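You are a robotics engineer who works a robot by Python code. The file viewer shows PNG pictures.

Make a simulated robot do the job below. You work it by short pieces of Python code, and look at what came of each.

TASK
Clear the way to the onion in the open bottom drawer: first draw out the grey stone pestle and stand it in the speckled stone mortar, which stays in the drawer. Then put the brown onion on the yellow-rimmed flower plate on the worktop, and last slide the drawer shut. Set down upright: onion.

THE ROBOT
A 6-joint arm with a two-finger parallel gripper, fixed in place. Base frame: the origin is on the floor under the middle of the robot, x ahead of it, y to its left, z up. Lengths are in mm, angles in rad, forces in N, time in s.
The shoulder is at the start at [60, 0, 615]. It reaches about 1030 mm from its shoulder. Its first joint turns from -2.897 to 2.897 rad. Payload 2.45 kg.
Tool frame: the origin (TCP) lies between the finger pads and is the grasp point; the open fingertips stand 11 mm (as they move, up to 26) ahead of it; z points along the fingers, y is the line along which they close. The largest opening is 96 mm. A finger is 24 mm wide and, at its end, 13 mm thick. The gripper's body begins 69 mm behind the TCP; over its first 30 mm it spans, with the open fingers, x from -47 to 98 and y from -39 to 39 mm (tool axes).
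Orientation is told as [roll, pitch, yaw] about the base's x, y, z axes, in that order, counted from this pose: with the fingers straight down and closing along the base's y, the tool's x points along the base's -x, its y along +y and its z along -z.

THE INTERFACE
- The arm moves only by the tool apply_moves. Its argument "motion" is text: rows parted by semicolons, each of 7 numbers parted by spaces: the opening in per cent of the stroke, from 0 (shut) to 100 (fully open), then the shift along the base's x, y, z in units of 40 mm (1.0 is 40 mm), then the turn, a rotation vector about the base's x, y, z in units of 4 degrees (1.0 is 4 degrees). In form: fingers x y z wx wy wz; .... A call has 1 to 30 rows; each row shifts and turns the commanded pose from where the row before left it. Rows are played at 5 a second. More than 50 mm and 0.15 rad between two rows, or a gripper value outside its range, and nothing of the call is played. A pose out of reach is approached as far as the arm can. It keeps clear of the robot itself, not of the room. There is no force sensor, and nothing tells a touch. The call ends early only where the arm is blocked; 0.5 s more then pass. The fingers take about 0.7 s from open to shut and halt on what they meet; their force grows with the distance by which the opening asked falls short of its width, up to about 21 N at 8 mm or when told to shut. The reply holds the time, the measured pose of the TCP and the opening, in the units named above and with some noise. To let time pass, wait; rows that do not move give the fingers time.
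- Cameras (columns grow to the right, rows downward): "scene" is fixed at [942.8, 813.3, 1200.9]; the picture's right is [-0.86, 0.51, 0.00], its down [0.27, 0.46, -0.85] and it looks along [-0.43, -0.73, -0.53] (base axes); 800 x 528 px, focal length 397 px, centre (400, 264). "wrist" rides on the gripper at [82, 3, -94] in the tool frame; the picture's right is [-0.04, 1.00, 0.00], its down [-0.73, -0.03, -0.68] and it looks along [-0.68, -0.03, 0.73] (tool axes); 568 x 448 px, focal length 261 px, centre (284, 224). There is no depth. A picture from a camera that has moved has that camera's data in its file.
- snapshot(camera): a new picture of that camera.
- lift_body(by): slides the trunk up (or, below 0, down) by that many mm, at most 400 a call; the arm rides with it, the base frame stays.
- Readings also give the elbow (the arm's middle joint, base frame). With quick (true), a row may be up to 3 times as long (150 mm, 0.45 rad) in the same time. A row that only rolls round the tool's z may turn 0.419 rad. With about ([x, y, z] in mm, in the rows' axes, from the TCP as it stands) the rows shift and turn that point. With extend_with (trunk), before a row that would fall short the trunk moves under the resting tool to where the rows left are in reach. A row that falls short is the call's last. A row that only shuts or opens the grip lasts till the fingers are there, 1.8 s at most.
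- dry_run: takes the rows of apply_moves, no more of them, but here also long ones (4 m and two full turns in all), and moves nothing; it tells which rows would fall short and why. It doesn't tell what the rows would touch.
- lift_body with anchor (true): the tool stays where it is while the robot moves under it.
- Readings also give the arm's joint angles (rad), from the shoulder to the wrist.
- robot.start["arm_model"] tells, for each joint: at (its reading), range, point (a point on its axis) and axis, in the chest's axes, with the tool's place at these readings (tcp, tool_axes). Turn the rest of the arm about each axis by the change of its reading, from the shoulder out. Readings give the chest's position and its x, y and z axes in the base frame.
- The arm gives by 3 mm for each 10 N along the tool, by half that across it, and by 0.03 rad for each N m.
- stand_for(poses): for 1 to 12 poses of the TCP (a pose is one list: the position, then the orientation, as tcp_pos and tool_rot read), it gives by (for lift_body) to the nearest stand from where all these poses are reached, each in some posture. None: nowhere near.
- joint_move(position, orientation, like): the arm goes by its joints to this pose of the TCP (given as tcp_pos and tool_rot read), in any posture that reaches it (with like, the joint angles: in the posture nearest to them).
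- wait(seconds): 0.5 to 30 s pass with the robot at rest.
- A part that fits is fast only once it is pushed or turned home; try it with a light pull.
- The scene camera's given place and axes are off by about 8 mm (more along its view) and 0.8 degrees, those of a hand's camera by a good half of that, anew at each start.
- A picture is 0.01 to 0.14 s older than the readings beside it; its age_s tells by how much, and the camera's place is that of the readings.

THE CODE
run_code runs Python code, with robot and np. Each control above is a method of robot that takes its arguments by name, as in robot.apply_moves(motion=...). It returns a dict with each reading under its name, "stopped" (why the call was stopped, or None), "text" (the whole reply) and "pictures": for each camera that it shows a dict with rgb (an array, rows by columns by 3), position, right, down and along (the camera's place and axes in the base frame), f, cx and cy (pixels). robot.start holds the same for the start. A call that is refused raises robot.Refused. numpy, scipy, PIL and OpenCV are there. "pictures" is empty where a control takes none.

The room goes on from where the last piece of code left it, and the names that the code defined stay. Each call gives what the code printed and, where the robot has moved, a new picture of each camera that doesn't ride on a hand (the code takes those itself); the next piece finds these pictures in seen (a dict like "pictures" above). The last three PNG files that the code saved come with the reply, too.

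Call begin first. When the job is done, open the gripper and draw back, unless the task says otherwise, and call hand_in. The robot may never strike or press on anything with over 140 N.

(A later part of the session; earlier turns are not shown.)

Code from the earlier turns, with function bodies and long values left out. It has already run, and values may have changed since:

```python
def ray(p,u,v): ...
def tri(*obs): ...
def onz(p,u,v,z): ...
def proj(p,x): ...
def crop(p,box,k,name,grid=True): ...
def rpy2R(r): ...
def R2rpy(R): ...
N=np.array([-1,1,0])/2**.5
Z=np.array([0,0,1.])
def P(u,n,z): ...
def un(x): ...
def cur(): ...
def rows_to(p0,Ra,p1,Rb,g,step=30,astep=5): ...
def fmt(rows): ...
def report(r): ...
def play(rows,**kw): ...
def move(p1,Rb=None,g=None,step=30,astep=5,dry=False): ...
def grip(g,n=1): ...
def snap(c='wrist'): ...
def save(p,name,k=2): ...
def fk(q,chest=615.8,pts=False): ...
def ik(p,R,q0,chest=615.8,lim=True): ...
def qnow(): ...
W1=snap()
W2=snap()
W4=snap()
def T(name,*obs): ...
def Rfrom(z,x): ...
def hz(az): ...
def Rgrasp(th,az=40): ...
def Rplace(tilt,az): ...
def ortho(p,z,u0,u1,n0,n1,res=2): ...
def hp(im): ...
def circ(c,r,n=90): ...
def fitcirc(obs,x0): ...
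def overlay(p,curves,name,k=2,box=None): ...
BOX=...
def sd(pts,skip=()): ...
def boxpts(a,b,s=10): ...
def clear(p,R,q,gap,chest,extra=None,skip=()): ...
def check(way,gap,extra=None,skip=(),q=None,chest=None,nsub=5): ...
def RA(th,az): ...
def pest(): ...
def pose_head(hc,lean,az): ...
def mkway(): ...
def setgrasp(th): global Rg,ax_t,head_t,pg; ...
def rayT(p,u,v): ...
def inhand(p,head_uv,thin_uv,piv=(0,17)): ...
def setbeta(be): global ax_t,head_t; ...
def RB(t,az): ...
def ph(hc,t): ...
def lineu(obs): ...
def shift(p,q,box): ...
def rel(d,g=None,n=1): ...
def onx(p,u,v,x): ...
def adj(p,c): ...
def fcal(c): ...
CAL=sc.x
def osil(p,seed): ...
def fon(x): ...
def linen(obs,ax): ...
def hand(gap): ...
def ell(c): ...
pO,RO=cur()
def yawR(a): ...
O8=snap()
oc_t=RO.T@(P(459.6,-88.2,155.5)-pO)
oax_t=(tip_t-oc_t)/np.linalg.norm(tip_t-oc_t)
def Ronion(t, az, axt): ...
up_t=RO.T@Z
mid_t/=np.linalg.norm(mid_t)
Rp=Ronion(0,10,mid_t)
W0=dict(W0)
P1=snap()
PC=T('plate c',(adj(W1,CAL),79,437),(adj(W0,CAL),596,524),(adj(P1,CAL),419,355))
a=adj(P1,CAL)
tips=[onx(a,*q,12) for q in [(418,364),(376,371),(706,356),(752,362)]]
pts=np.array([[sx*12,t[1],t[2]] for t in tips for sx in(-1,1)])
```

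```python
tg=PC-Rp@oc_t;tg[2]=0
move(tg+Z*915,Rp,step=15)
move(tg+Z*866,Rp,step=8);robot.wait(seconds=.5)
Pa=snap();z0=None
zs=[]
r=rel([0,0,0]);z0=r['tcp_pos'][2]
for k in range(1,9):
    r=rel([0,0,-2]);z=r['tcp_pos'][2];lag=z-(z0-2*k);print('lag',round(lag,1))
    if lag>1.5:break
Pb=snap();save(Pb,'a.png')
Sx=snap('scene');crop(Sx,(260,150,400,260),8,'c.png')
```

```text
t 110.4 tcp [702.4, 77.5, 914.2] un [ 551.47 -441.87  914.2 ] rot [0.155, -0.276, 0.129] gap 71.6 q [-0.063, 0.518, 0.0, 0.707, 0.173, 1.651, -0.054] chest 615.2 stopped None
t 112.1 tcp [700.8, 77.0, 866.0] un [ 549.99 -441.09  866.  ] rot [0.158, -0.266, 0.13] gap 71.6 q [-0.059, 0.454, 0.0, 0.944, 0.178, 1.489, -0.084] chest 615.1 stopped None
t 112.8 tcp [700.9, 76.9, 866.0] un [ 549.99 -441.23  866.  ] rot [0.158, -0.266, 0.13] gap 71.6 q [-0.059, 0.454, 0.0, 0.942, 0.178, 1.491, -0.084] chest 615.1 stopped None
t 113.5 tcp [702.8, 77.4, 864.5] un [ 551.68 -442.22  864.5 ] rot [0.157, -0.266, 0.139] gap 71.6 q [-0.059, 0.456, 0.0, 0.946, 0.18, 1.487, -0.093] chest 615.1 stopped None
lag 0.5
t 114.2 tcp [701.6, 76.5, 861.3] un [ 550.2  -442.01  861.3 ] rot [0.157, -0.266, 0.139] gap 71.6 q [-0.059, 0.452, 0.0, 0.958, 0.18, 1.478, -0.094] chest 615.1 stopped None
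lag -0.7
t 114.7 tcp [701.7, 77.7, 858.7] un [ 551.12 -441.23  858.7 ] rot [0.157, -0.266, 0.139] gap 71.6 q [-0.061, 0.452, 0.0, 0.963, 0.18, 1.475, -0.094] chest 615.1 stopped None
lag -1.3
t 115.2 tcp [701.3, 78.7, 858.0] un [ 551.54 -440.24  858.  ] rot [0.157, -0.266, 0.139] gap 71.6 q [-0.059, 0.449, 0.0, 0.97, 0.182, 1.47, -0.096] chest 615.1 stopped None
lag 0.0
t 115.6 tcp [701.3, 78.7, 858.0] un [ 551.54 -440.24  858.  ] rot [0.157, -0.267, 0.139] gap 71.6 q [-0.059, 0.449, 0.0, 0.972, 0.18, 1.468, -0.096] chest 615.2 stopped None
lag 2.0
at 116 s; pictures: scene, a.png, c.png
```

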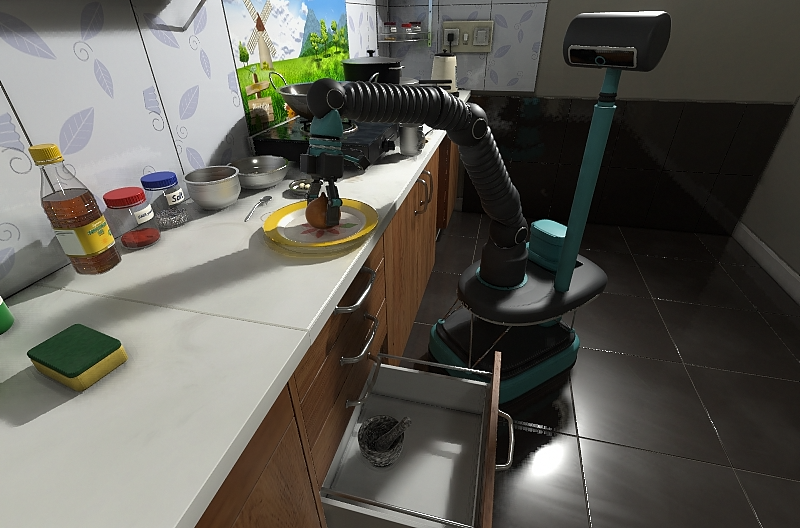

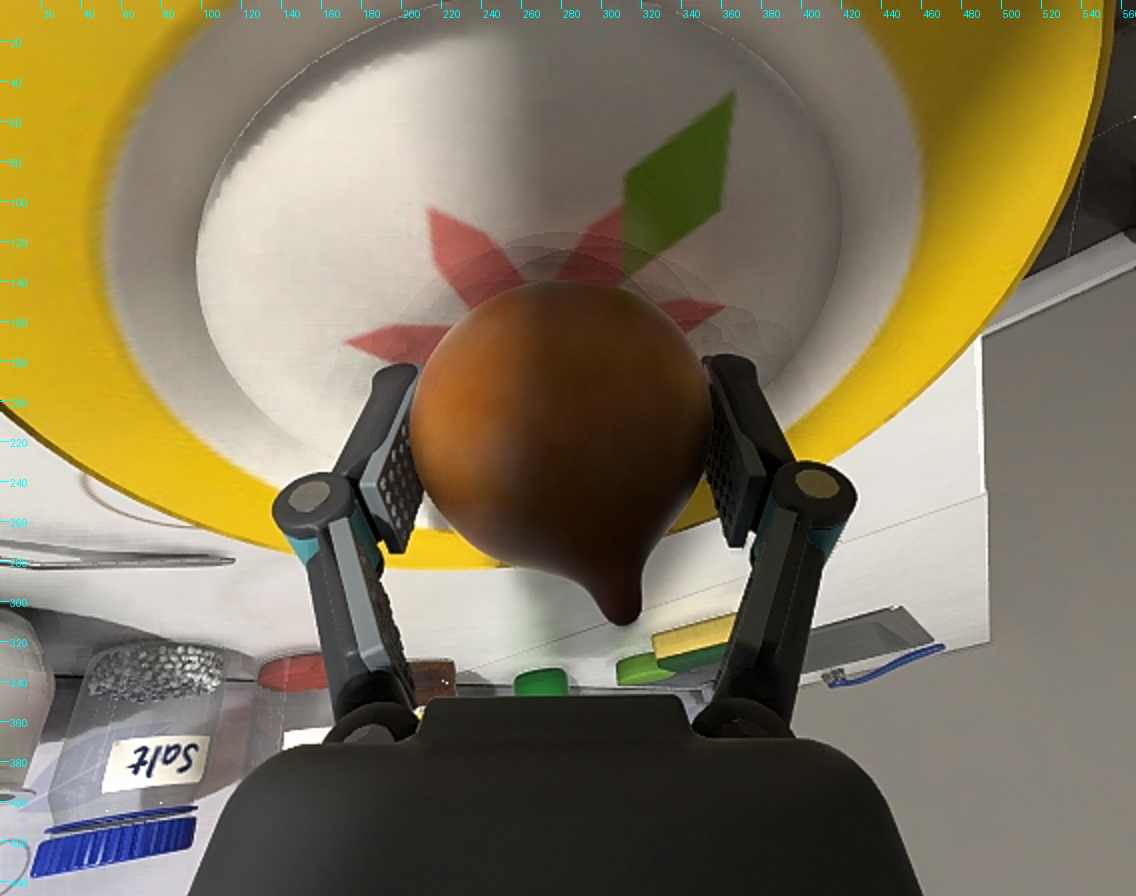

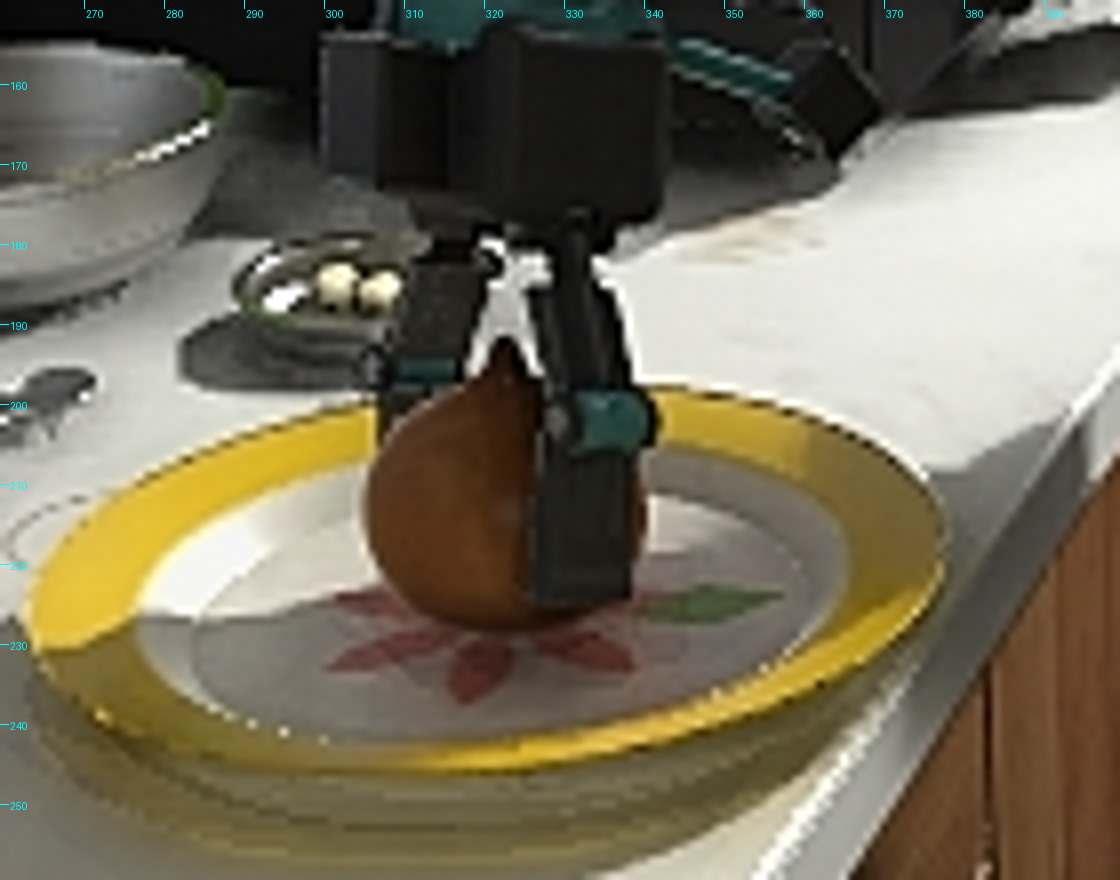

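```python
r=rel([0,0,-1.5])
if r['tcp_pos'][2]>856.8:
    rel([0,0,2.0]);grip(73);grip(79,2);Q1=snap();grip(96,2);robot.wait(seconds=2);Q2=snap();save(Q1,'a.png');save(Q2,'b.png')
    Sx=snap('scene');crop(Sx,(260,150,400,260),8,'c.png')
```

```text
t 116.2 tcp [701.1, 78.4, 857.9] un [ 551.19 -440.32  857.9 ] rot [0.158, -0.27, 0.14] gap 71.6 q [-0.059, 0.443, 0.0, 0.981, 0.178, 1.461, -0.098] chest 615.2 stopped None
t 116.6 tcp [701.1, 78.4, 857.9] un [ 551.19 -440.32  857.9 ] rot [0.158, -0.269, 0.14] gap 71.6 q [-0.059, 0.445, 0.0, 0.979, 0.18, 1.464, -0.098] chest 615.1 stopped None
t 117.3 tcp [700.5, 79.0, 855.9] un [ 551.19 -439.47  855.9 ] rot [0.159, -0.269, 0.14] gap 71.3 q [-0.059, 0.445, 0.0, 0.981, 0.18, 1.463, -0.098] chest 615.1 stopped None
t 118.3 tcp [701.7, 77.7, 856.3] un [ 551.12 -441.23  856.3 ] rot [0.159, -0.269, 0.14] gap 75.9 q [-0.059, 0.443, 0.0, 0.984, 0.18, 1.461, -0.098] chest 615.1 stopped None
t 119.5 tcp [701.8, 77.9, 856.1] un [ 551.33 -441.16  856.1 ] rot [0.159, -0.269, 0.14] gap 91.8 q [-0.059, 0.445, 0.0, 0.983, 0.18, 1.461, -0.098] chest 615.1 stopped None
at 122 s; pictures: scene, a.png, b.png, c.png
```

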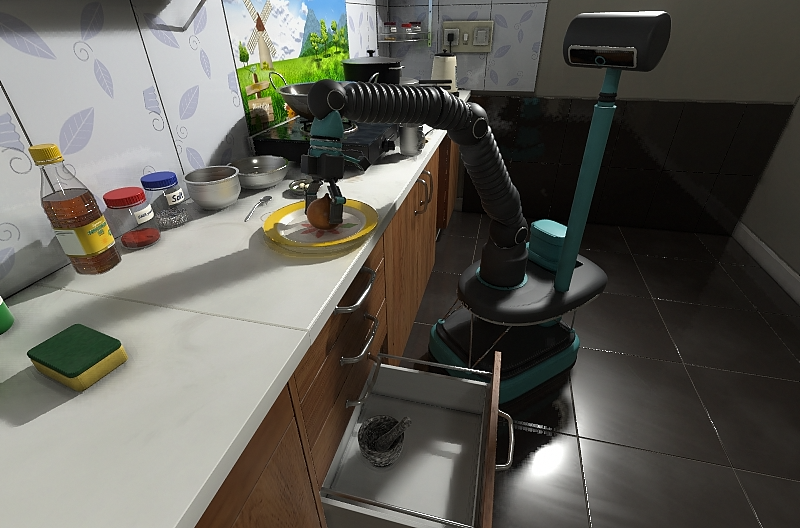

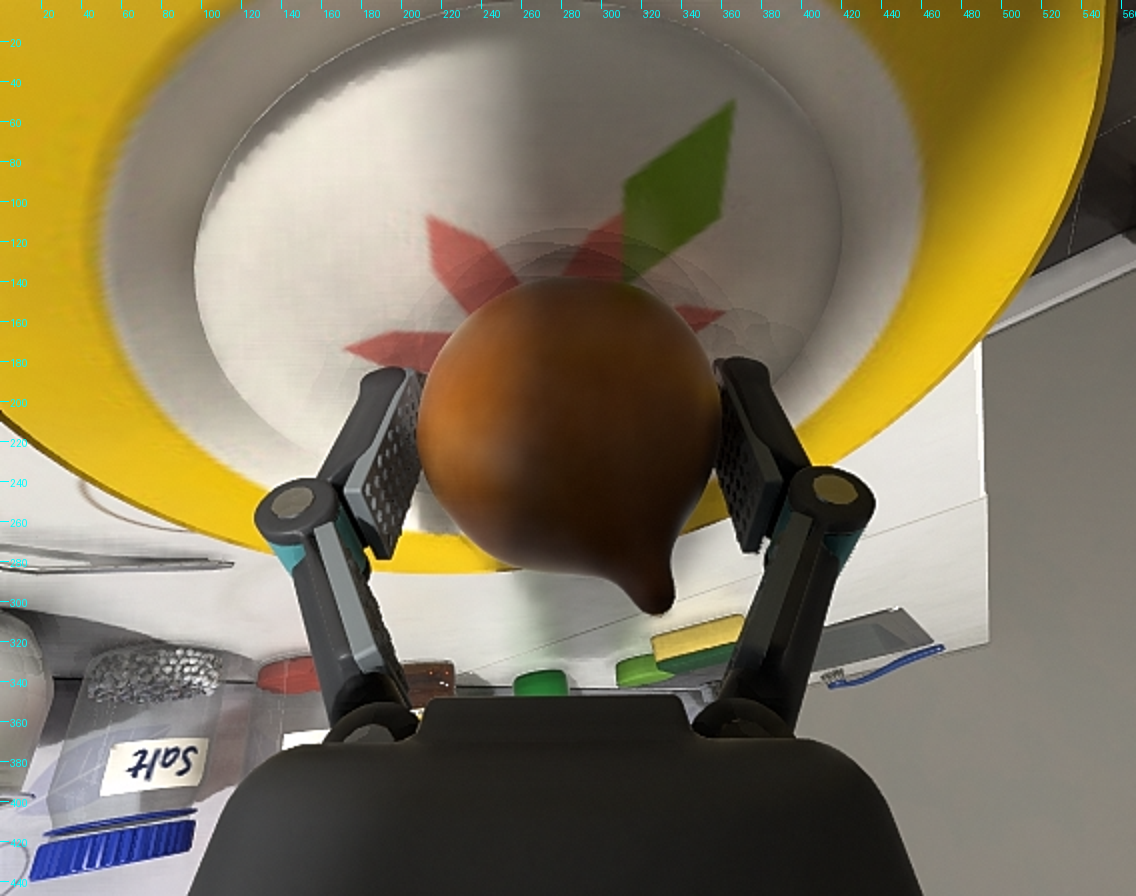

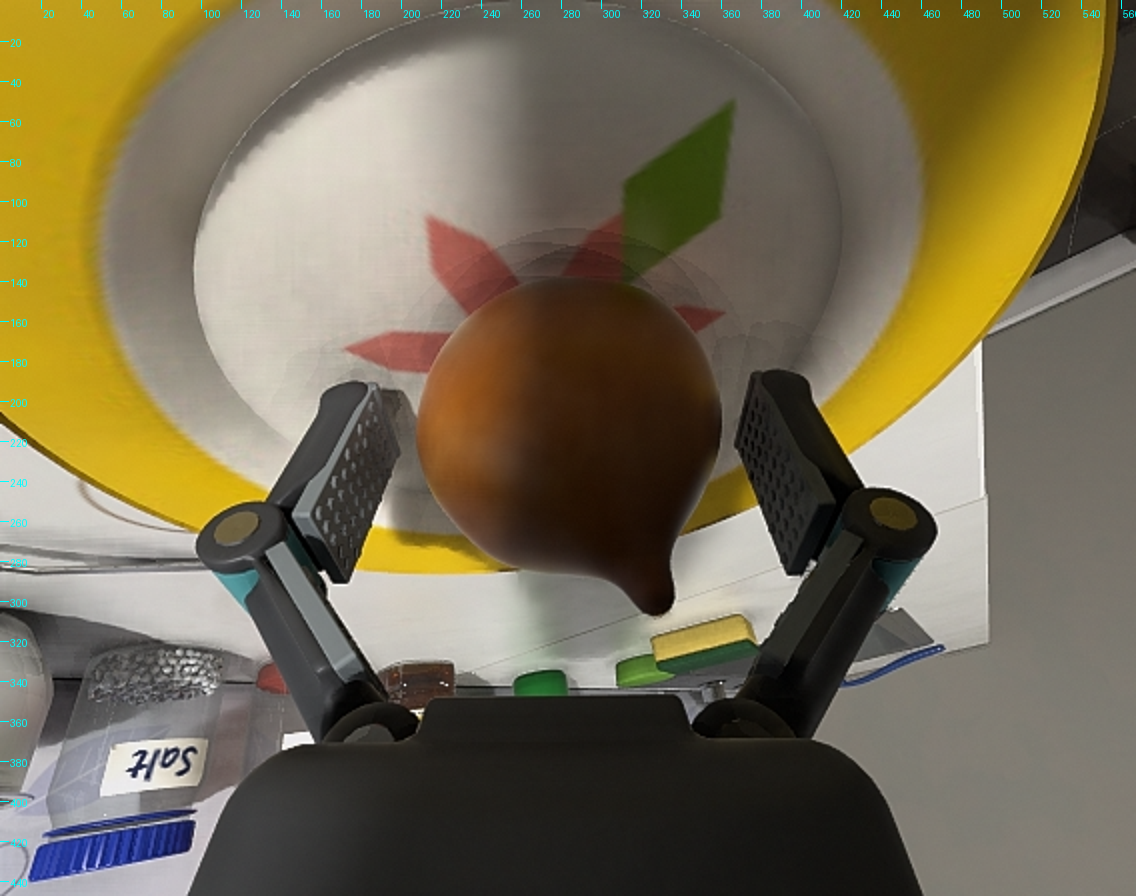

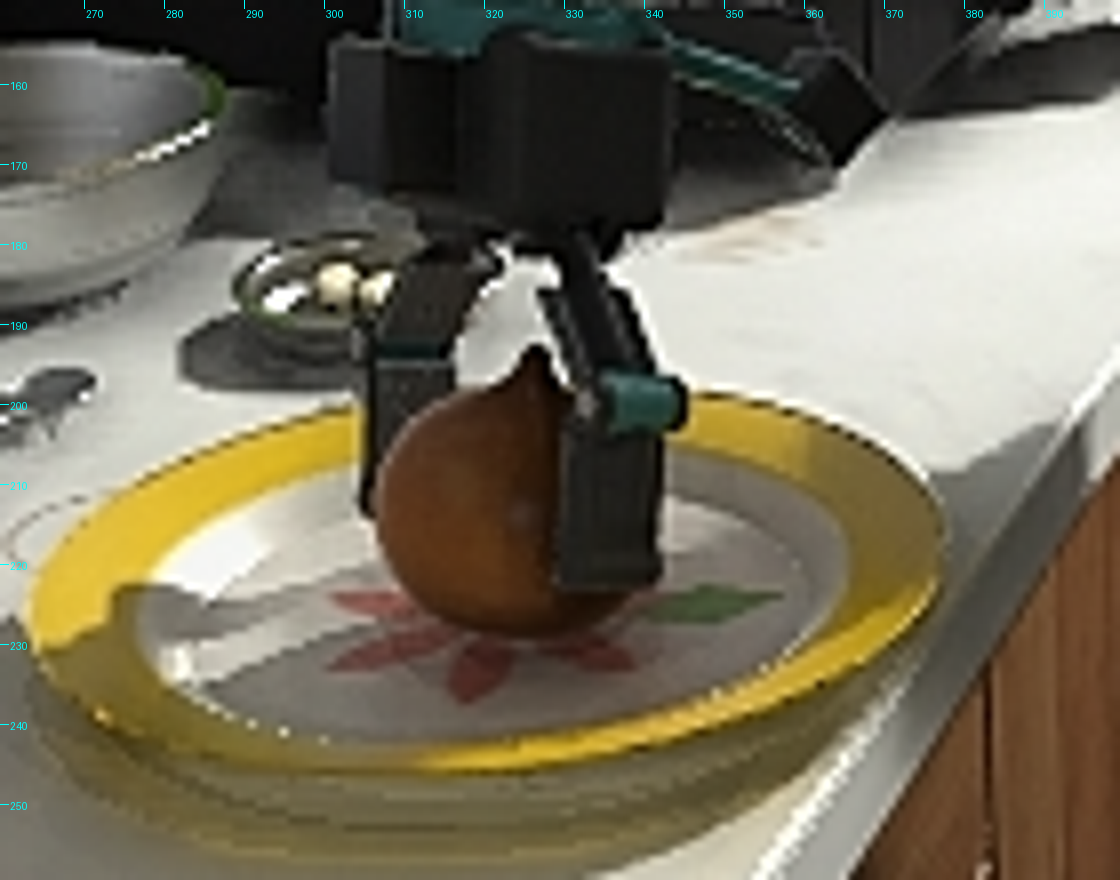

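```python
grip(100);t,R=cur()
move(t-R[:,2]*70,R,step=12);Q3=snap()
move(P(470,-330,950),RB(10,-10),step=25,astep=4);robot.wait(seconds=1);Q4=snap()
save(Q3,'a.png');save(Q4,'b.png');Sx=snap('scene');crop(Sx,(260,150,400,260),8,'c.png')
```

```text
t 122.1 tcp [701.9, 78.0, 856.0] un [ 551.47 -441.16  856.  ] rot [0.158, -0.269, 0.14] gap 96.0 q [-0.059, 0.445, 0.0, 0.983, 0.18, 1.459, -0.098] chest 615.1 stopped None
t 123.8 tcp [685.0, 64.2, 922.1] un [ 529.76 -438.97  922.1 ] rot [0.158, -0.269, 0.14] gap 96.0 q [-0.038, 0.469, 0.0, 0.759, 0.185, 1.658, -0.084] chest 615.1 stopped None
t 125.5 tcp [565.0, 99.2, 950.2] un [ 469.66 -329.37  950.2 ] rot [-0.003, -0.173, -0.177] gap 96.0 q [-0.223, 0.208, 0.0, 1.054, -0.07, 1.719, 0.384] chest 615.1 stopped None
at 127 s; pictures: scene, a.png, b.png, c.png
```

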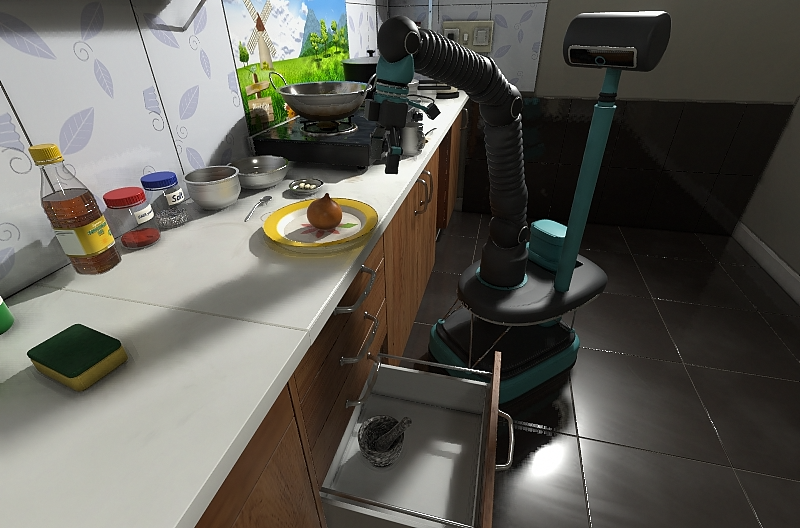

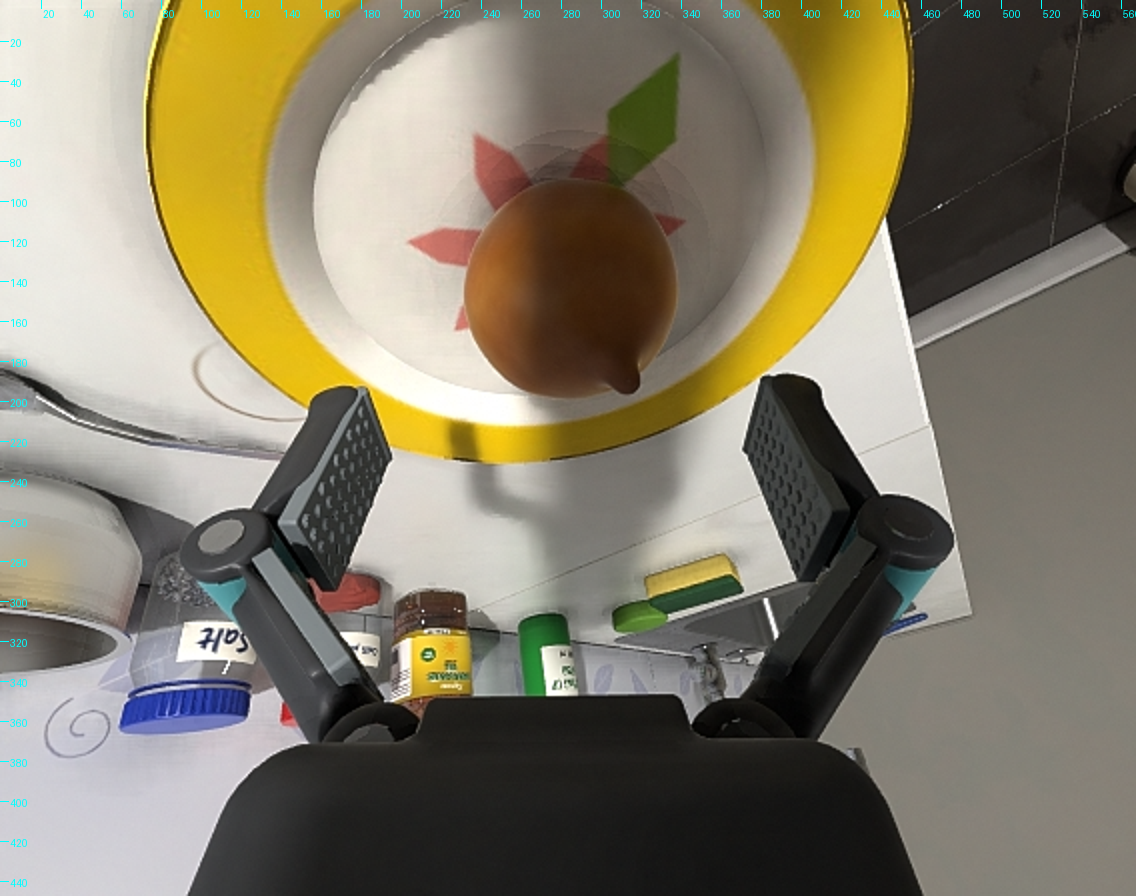

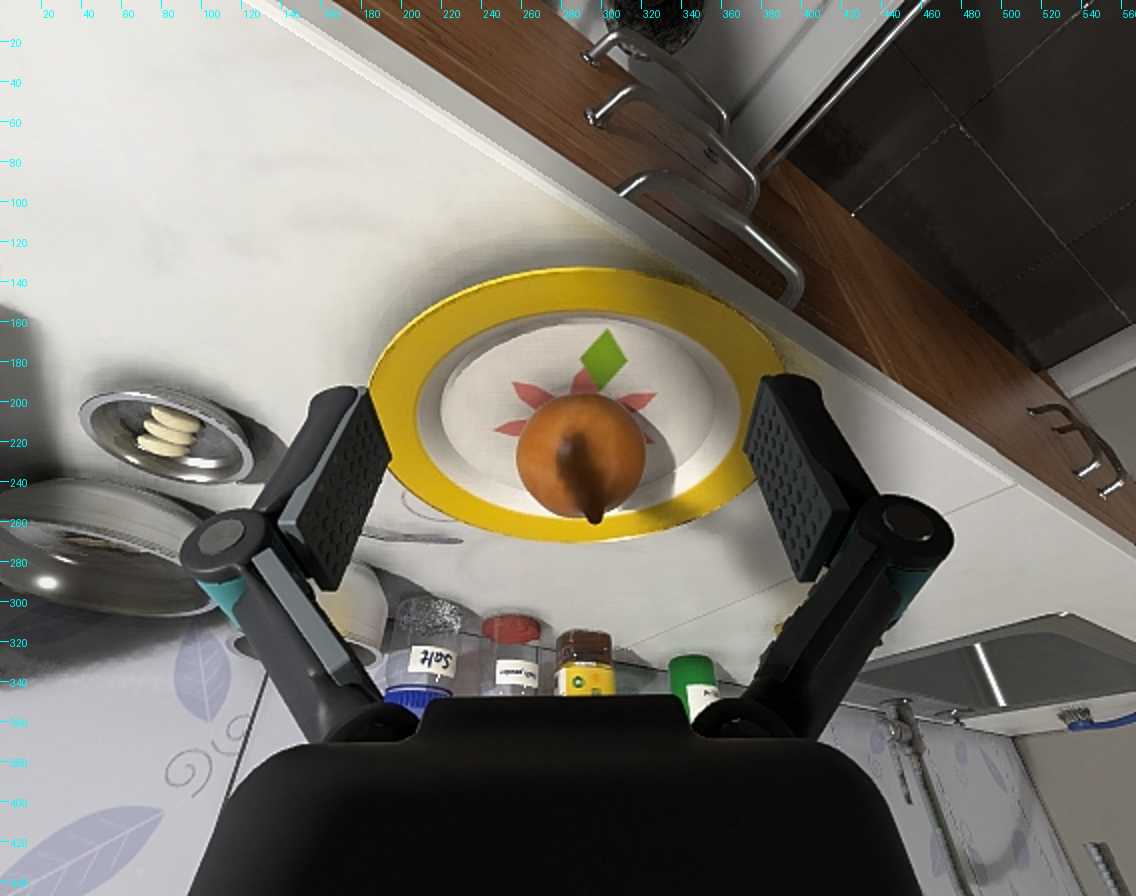

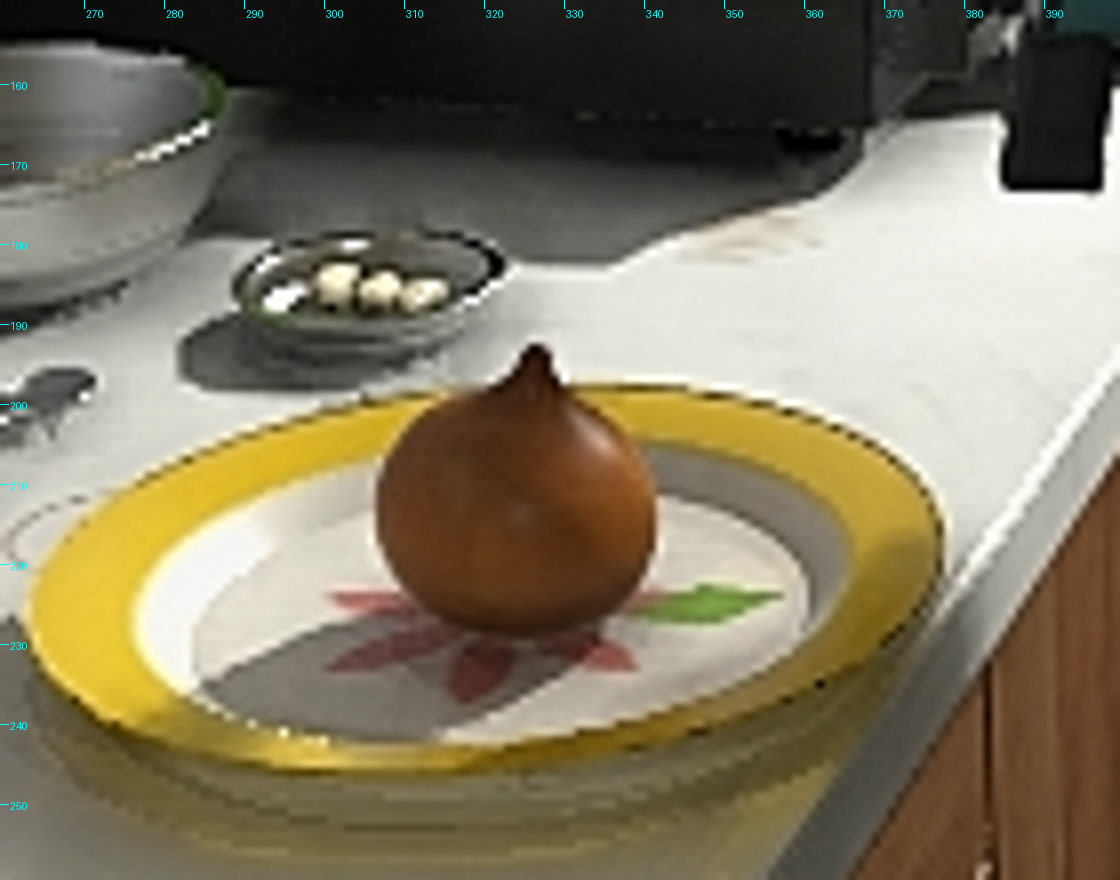

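```python
tp=T('tip',(adj(Q2,CAL),659,603),(adj(Q3,CAL),628,384),(adj(Q4,CAL),596,518))
cc=T('c',(adj(Q2,CAL),570,424),(adj(Q3,CAL),571,289),(adj(Q4,CAL),581,456));d=tp-cc;print('stem tilt',np.degrees(np.arccos(d[2]/np.linalg.norm(d))))
print('bar',lineu([(adj(W1,CAL),677/2,215/2),(adj(W2,CAL),734/2,365/2),(adj(W4,CAL),692/2,470/2)]))
BOX0=dict(BOX)
def setdrawer(sft):
    BOX.clear();BOX.update({k:v for k,v in BOX0.items() if k in('cab','cabL','cabR','top','h1','h2','h3')})
    BOX['front']=([350,-450,100],[868,-24-sft,368]);BOX['dh']=([520,-30-sft,303],[700,22-sft,321]);BOX['gnd']=([-999,-999,-10],[2000,999,0])
Rd=RB(72,-35);tipz=232
def pd(nface): return P(610,nface,tipz)-Rd[:,2]*26
setdrawer(0)
wayd=[cur(),(P(500,-100,930),RB(10,-10)),(P(580,20,600),RB(40,-25)),(pd(60)+Z*180,Rd),(pd(60),Rd),(pd(-20),Rd)]
q=check(wayd,0,skip=('mortar','onion'))
for sft in (120,240,348):
    setdrawer(sft);q=check([(pd(-20-sft),Rd),(pd(-21-sft),Rd)],0,skip=('mortar','onion'),q=q,nsub=1)
rows=[];
for a,b in zip(wayd[:-1],wayd[1:]):rows+=rows_to(*a,*b,0,120,15)
rows+=rows_to(pd(-20),Rd,pd(-375),Rd,0,120,15)
print(len(rows),robot.dry_run(motion=fmt(rows))['text'])
```

```text
tip [ 551.4 -427.1  900.3] [1.4, 0.9, 1.9]
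c [ 550.9 -438.   852.6] [0.6, 0.9, 0.6]
stem tilt 12.911235435264778
bar [ 24.95 301.96]
[ 500. -100.  930.] [-0.73  0.07  1.28 -0.14  1.68  0.88] [(106, 'fing', 'top'), (143, 'knuck', 'top'), (148, 'fing', 'cab'), (183, 'knuck', 'cab'), (184, 'fing', 'cabL')]
[580.  20. 600.] [-1.17  0.41  1.84 -0.81  1.09  2.07] [(207, 'fing', 'front'), (228, 'upper', 'top'), (233, 'fing', 'top'), (239, 'knuck', 'front'), (244, 'knuck', 'top')]
[606.  84. 420.] [-1.35  1.05  1.52 -1.08  1.51  2.61] [(89, 'fing', 'dh'), (91, 'fing', 'front'), (117, 'knuck', 'dh'), (128, 'knuck', 'front'), (154, 'body', 'dh')]
[606.  84. 240.] [-1.35  1.43  1.25 -1.09  1.45  2.72] [(32, 'fing', 'dh'), (67, 'knuck', 'dh'), (78, 'fing', 'front'), (106, 'body', 'dh'), (112, 'knuck', 'front')]
[606.   4. 240.] [-1.24  1.38  1.41 -1.21  1.37  2.8 ] [(-2, 'fing', 'front'), (26, 'body', 'dh'), (32, 'knuck', 'front'), (40, 'knuck', 'dh'), (44, 'fing', 'dh')]
[ 606. -117.  240.] [-1.03  1.34  1.57 -1.42  1.28  2.89] [(-3, 'fing', 'front'), (25, 'body', 'dh'), (31, 'knuck', 'front'), (40, 'knuck', 'dh'), (44, 'fing', 'dh')]
[ 606. -237.  240.] [-0.81  1.33  1.62 -1.65  1.23  2.94] [(-3, 'fing', 'front'), (25, 'body', 'dh'), (31, 'knuck', 'front'), (40, 'knuck', 'dh'), (44, 'fing', 'dh')]
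[ 606. -345.  240.] [-0.61  1.33  1.59 -1.85  1.19  2.92] [(-3, 'fing', 'front'), (25, 'body', 'dh'), (31, 'knuck', 'front'), (40, 'knuck', 'dh'), (44, 'fing', 'dh')]
15 every row is in reach
at 127 s; pictures: scene
```

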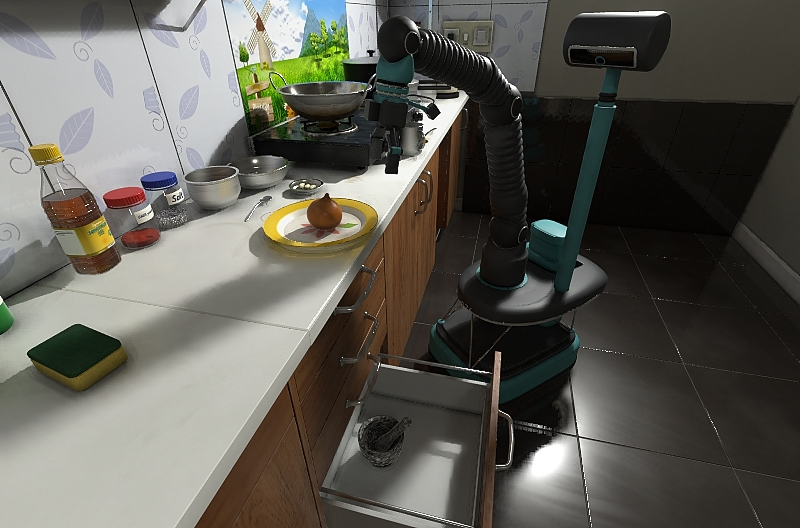

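```python
Rd=RB(72,-45);tipz=222;setdrawer(0)
move(P(500,-100,930),RB(10,-10),g=0)
move(P(580,20,600),RB(40,-25))
move(pd(70)+Z*180,Rd)
move(pd(70),Rd,step=20);D1=snap();save(D1,'a.png')
```

```text
t 128.6 tcp [425.7, 282.5, 929.7] un [ 500.77 -101.26  929.7 ] rot [-0.001, -0.176, -0.181] gap 0.3 q [-0.724, 0.072, 0.0, 1.281, -0.14, 1.679, 0.883] chest 615.1 stopped None
t 131.7 tcp [393.4, 427.0, 600.7] un [580.11  23.76 600.7 ] rot [0.004, -0.694, -0.43] gap 0.3 q [-1.171, 0.407, 0.0, 1.841, -0.808, 1.084, 2.065] chest 615.2 stopped None
t 133.9 tcp [365.6, 494.6, 410.9] un [608.25  91.22 410.9 ] rot [-0.008, -1.259, -0.785] gap 0.3 q [-1.332, 1.134, 0.0, 1.337, -0.946, 1.641, 2.581] chest 615.2 stopped None
t 136.3 tcp [365.5, 498.9, 229.1] un [611.22  94.33 229.1 ] rot [-0.008, -1.261, -0.776] gap 0.3 q [-1.335, 1.529, 0.0, 1.016, -0.948, 1.597, 2.637] chest 615.2 stopped None
at 136 s; pictures: scene, a.png
```

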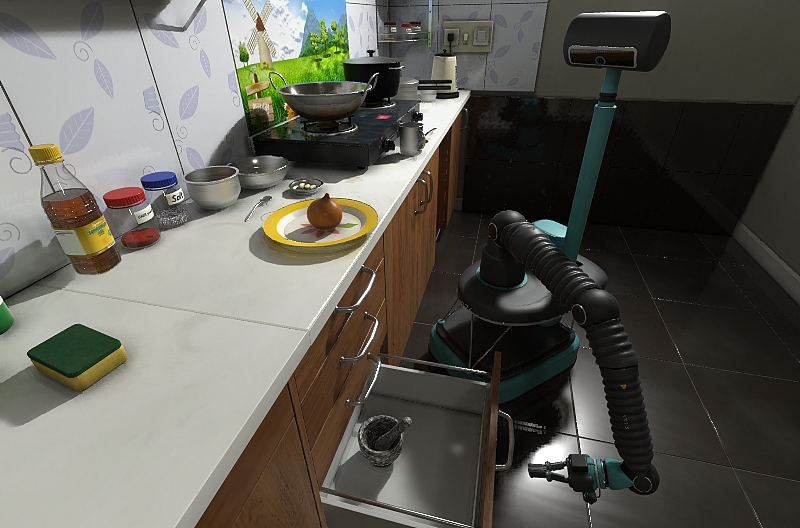

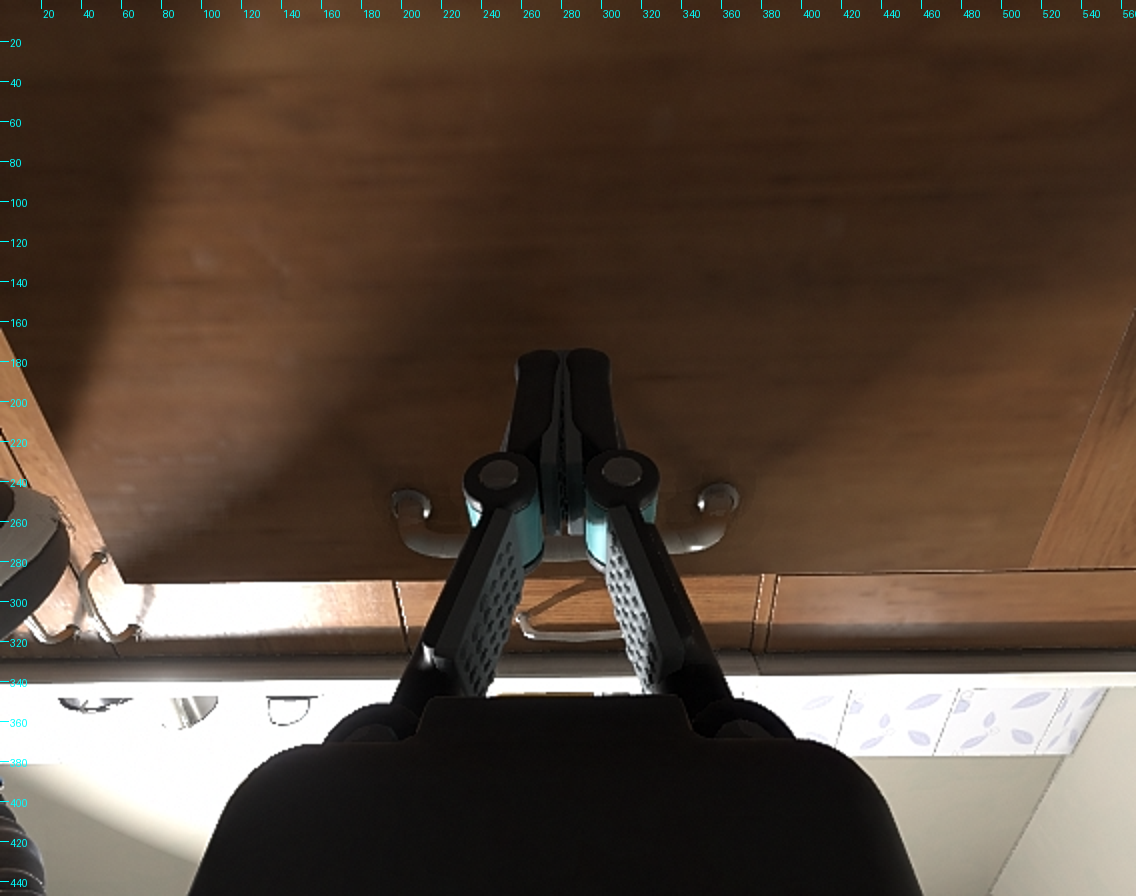

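```python
def onn(p,u,v,n):
    o,d=ray(p,u/2,v/2);return un(o+d*(n-o@N)/(d@N))
a=adj(D1,CAL);print(onn(a,410,505,-24),onn(a,718,500,-24),onn(a,124,583,-24),onn(a,1028,569,-24))
move(pd(-12),Rd,step=12)
move(pd(-40),Rd,step=3)
move(pd(-140),Rd,step=7);D2=snap();save(D2,'a.png')
Sx=snap('scene');crop(Sx,(310,340,560,528),4,'c.png')
```

```text
[523.08 -24.   316.41] [684.15 -24.   317.37] [351.17 -24.   363.7 ] [857.91 -24.   365.41]
t 138.2 tcp [421.9, 439.9, 230.4] un [609.38  12.73 230.4 ] rot [0.018, -1.258, -0.802] gap 0.3 q [-1.223, 1.452, 0.0, 1.223, -1.047, 1.475, 2.726] chest 615.1 stopped None
t 140.7 tcp [439.2, 423.2, 230.8] un [609.81 -11.31 230.8 ] rot [0.011, -1.25, -0.796] gap 0.3 q [-1.189, 1.436, 0.0, 1.267, -1.077, 1.442, 2.742] chest 615.1 stopped None
t 144.1 tcp [514.1, 350.0, 228.5] un [ 611.01 -116.04  228.5 ] rot [-0.011, -1.256, -0.771] gap 0.3 q [-1.021, 1.4, 0.0, 1.4, -1.244, 1.351, 2.796] chest 615.2 stopped None
at 144 s; pictures: scene, a.png, c.png
```

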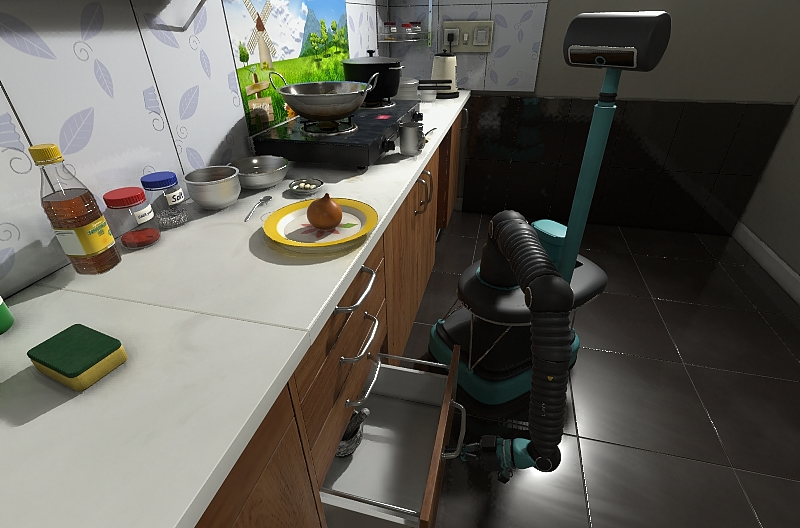

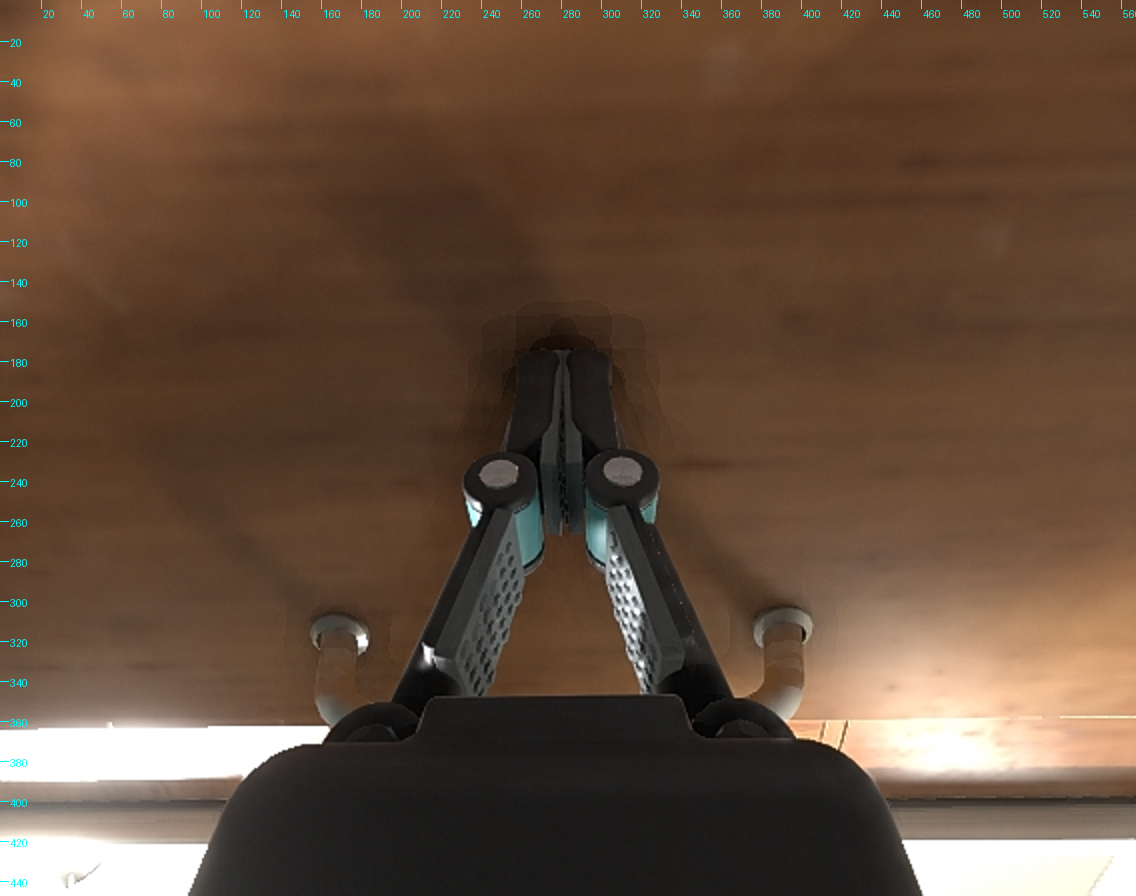

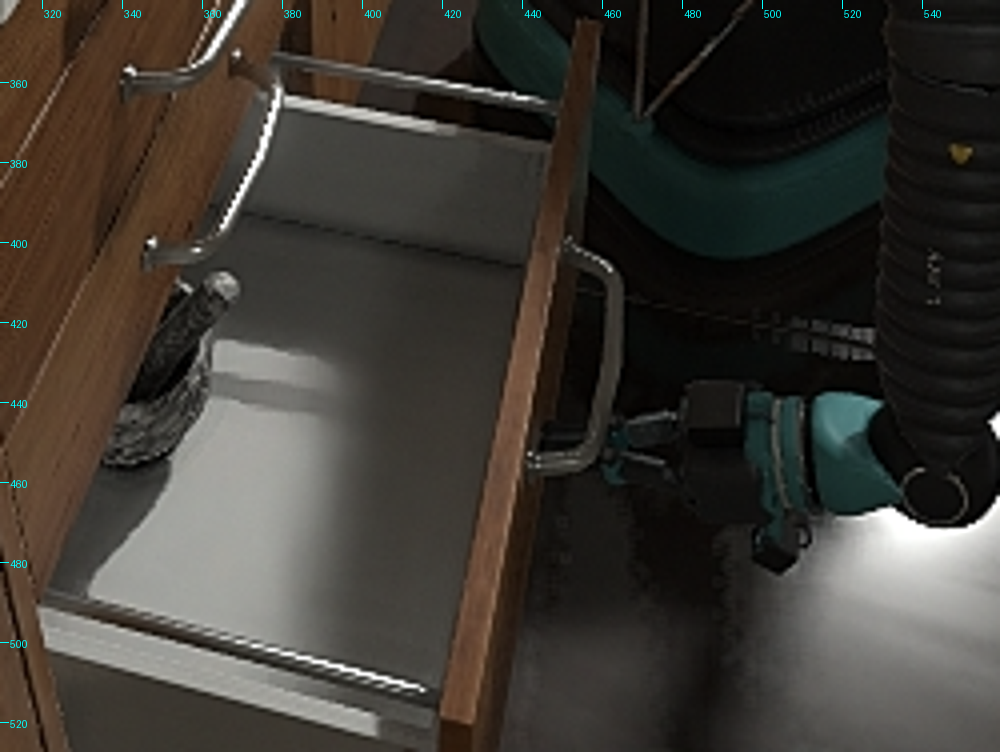

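```python
move(pd(-245),Rd,step=7)
move(pd(-345),Rd,step=6);D3=snap();save(D3,'a.png')
Sx=snap('scene');crop(Sx,(280,320,480,528),4,'c.png')
```

```text
t 147.4 tcp [586.5, 276.8, 229.6] un [ 610.45 -218.99  229.6 ] rot [-0.016, -1.256, -0.77] gap 0.3 q [-0.843, 1.382, 0.0, 1.456, -1.415, 1.288, 2.82] chest 615.1 stopped None
t 151.2 tcp [658.6, 205.4, 229.4] un [ 610.94 -320.46  229.4 ] rot [0.007, -1.258, -0.794] gap 0.3 q [-0.667, 1.384, 0.0, 1.447, -1.585, 1.236, 2.819] chest 615.1 stopped None
at 151 s; pictures: scene, a.png, c.png
```

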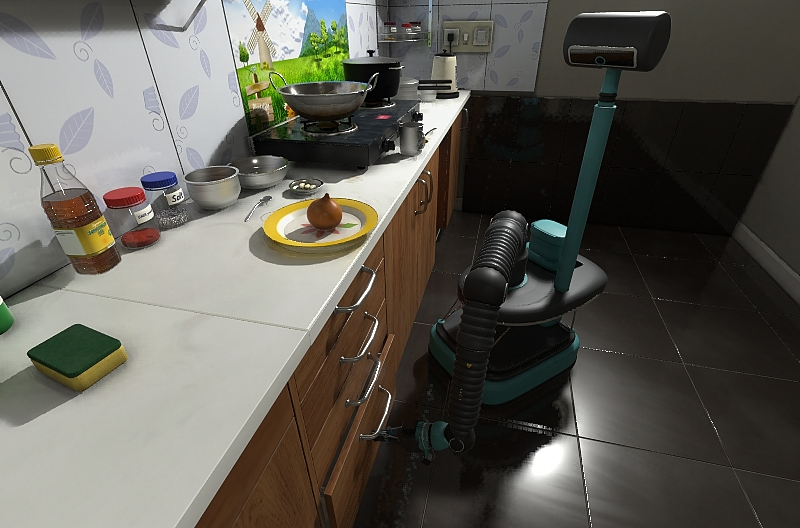

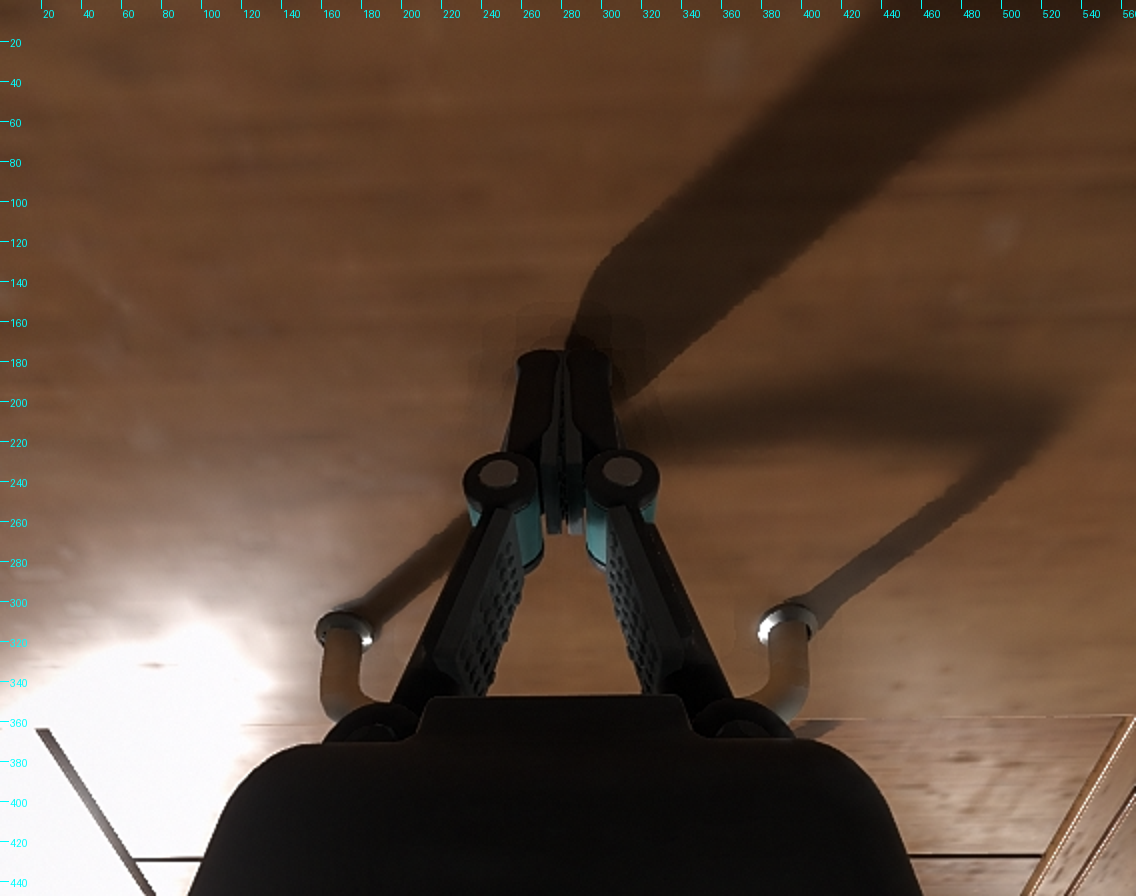

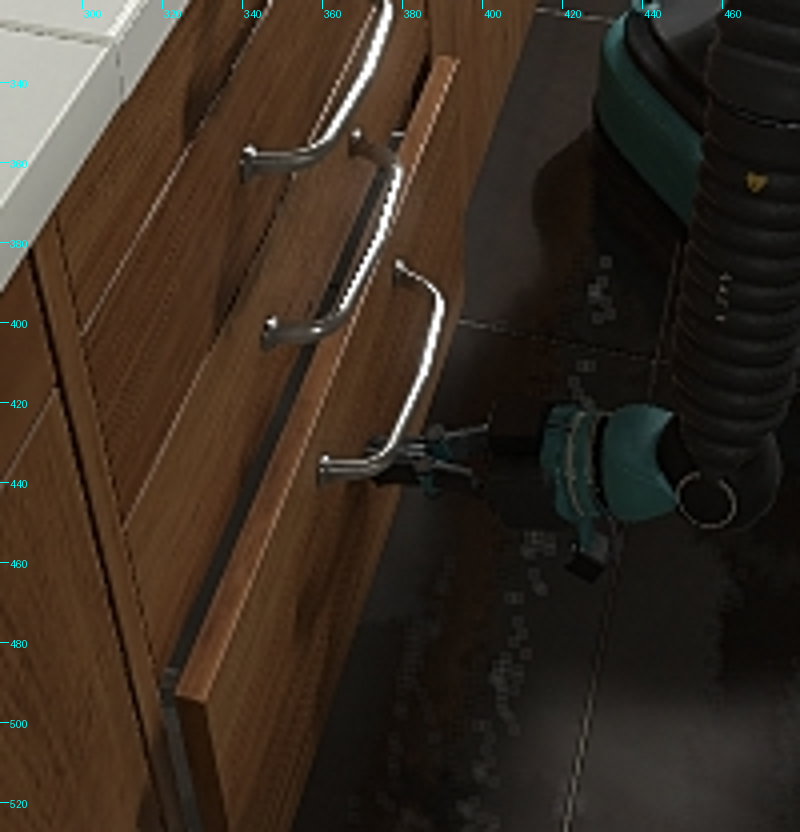

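```python
n0=cur()[0]@N
rel(-N*15,n=5);c=15
for k in range(10):
    r=rel(-N*3);c+=3;lag=np.array(r['tcp_pos'])@N-(n0-c);print('lag',round(lag,1))
    if lag>4:break
D4=snap();save(D4,'a.png')
Sx=snap('scene');crop(Sx,(280,320,480,528),4,'c.png')
```

```text
t 152.6 tcp [670.1, 190.8, 229.4] un [ 608.75 -338.92  229.4 ] rot [0.01, -1.253, -0.796] gap 0.3 q [-0.635, 1.388, 0.0, 1.44, -1.611, 1.225, 2.813] chest 615.1 stopped None
t 153.2 tcp [671.9, 188.2, 230.4] un [ 608.18 -342.03  230.4 ] rot [0.01, -1.253, -0.796] gap 0.3 q [-0.63, 1.386, 0.0, 1.44, -1.616, 1.223, 2.812] chest 615.1 stopped None
lag -3.6
t 153.8 tcp [674.0, 186.8, 230.8] un [ 608.68 -344.5   230.8 ] rot [0.01, -1.253, -0.796] gap 0.3 q [-0.625, 1.388, 0.0, 1.435, -1.62, 1.222, 2.81] chest 615.1 stopped None
lag -3.0
t 154.2 tcp [674.9, 185.3, 229.7] un [ 608.25 -346.2   229.7 ] rot [0.01, -1.253, -0.796] gap 0.3 q [-0.623, 1.388, 0.0, 1.436, -1.621, 1.222, 2.81] chest 615.2 stopped None
lag -1.7
t 154.6 tcp [674.9, 185.2, 229.7] un [ 608.18 -346.27  229.7 ] rot [0.009, -1.254, -0.794] gap 0.3 q [-0.623, 1.388, 0.0, 1.436, -1.623, 1.222, 2.812] chest 615.1 stopped None
lag 1.2
t 155.2 tcp [674.9, 185.2, 229.7] un [ 608.18 -346.27  229.7 ] rot [0.008, -1.256, -0.794] gap 0.3 q [-0.621, 1.389, 0.0, 1.436, -1.623, 1.222, 2.812] chest 615.2 stopped None
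lag 4.2
at 155 s; pictures: scene, a.png, c.png
```

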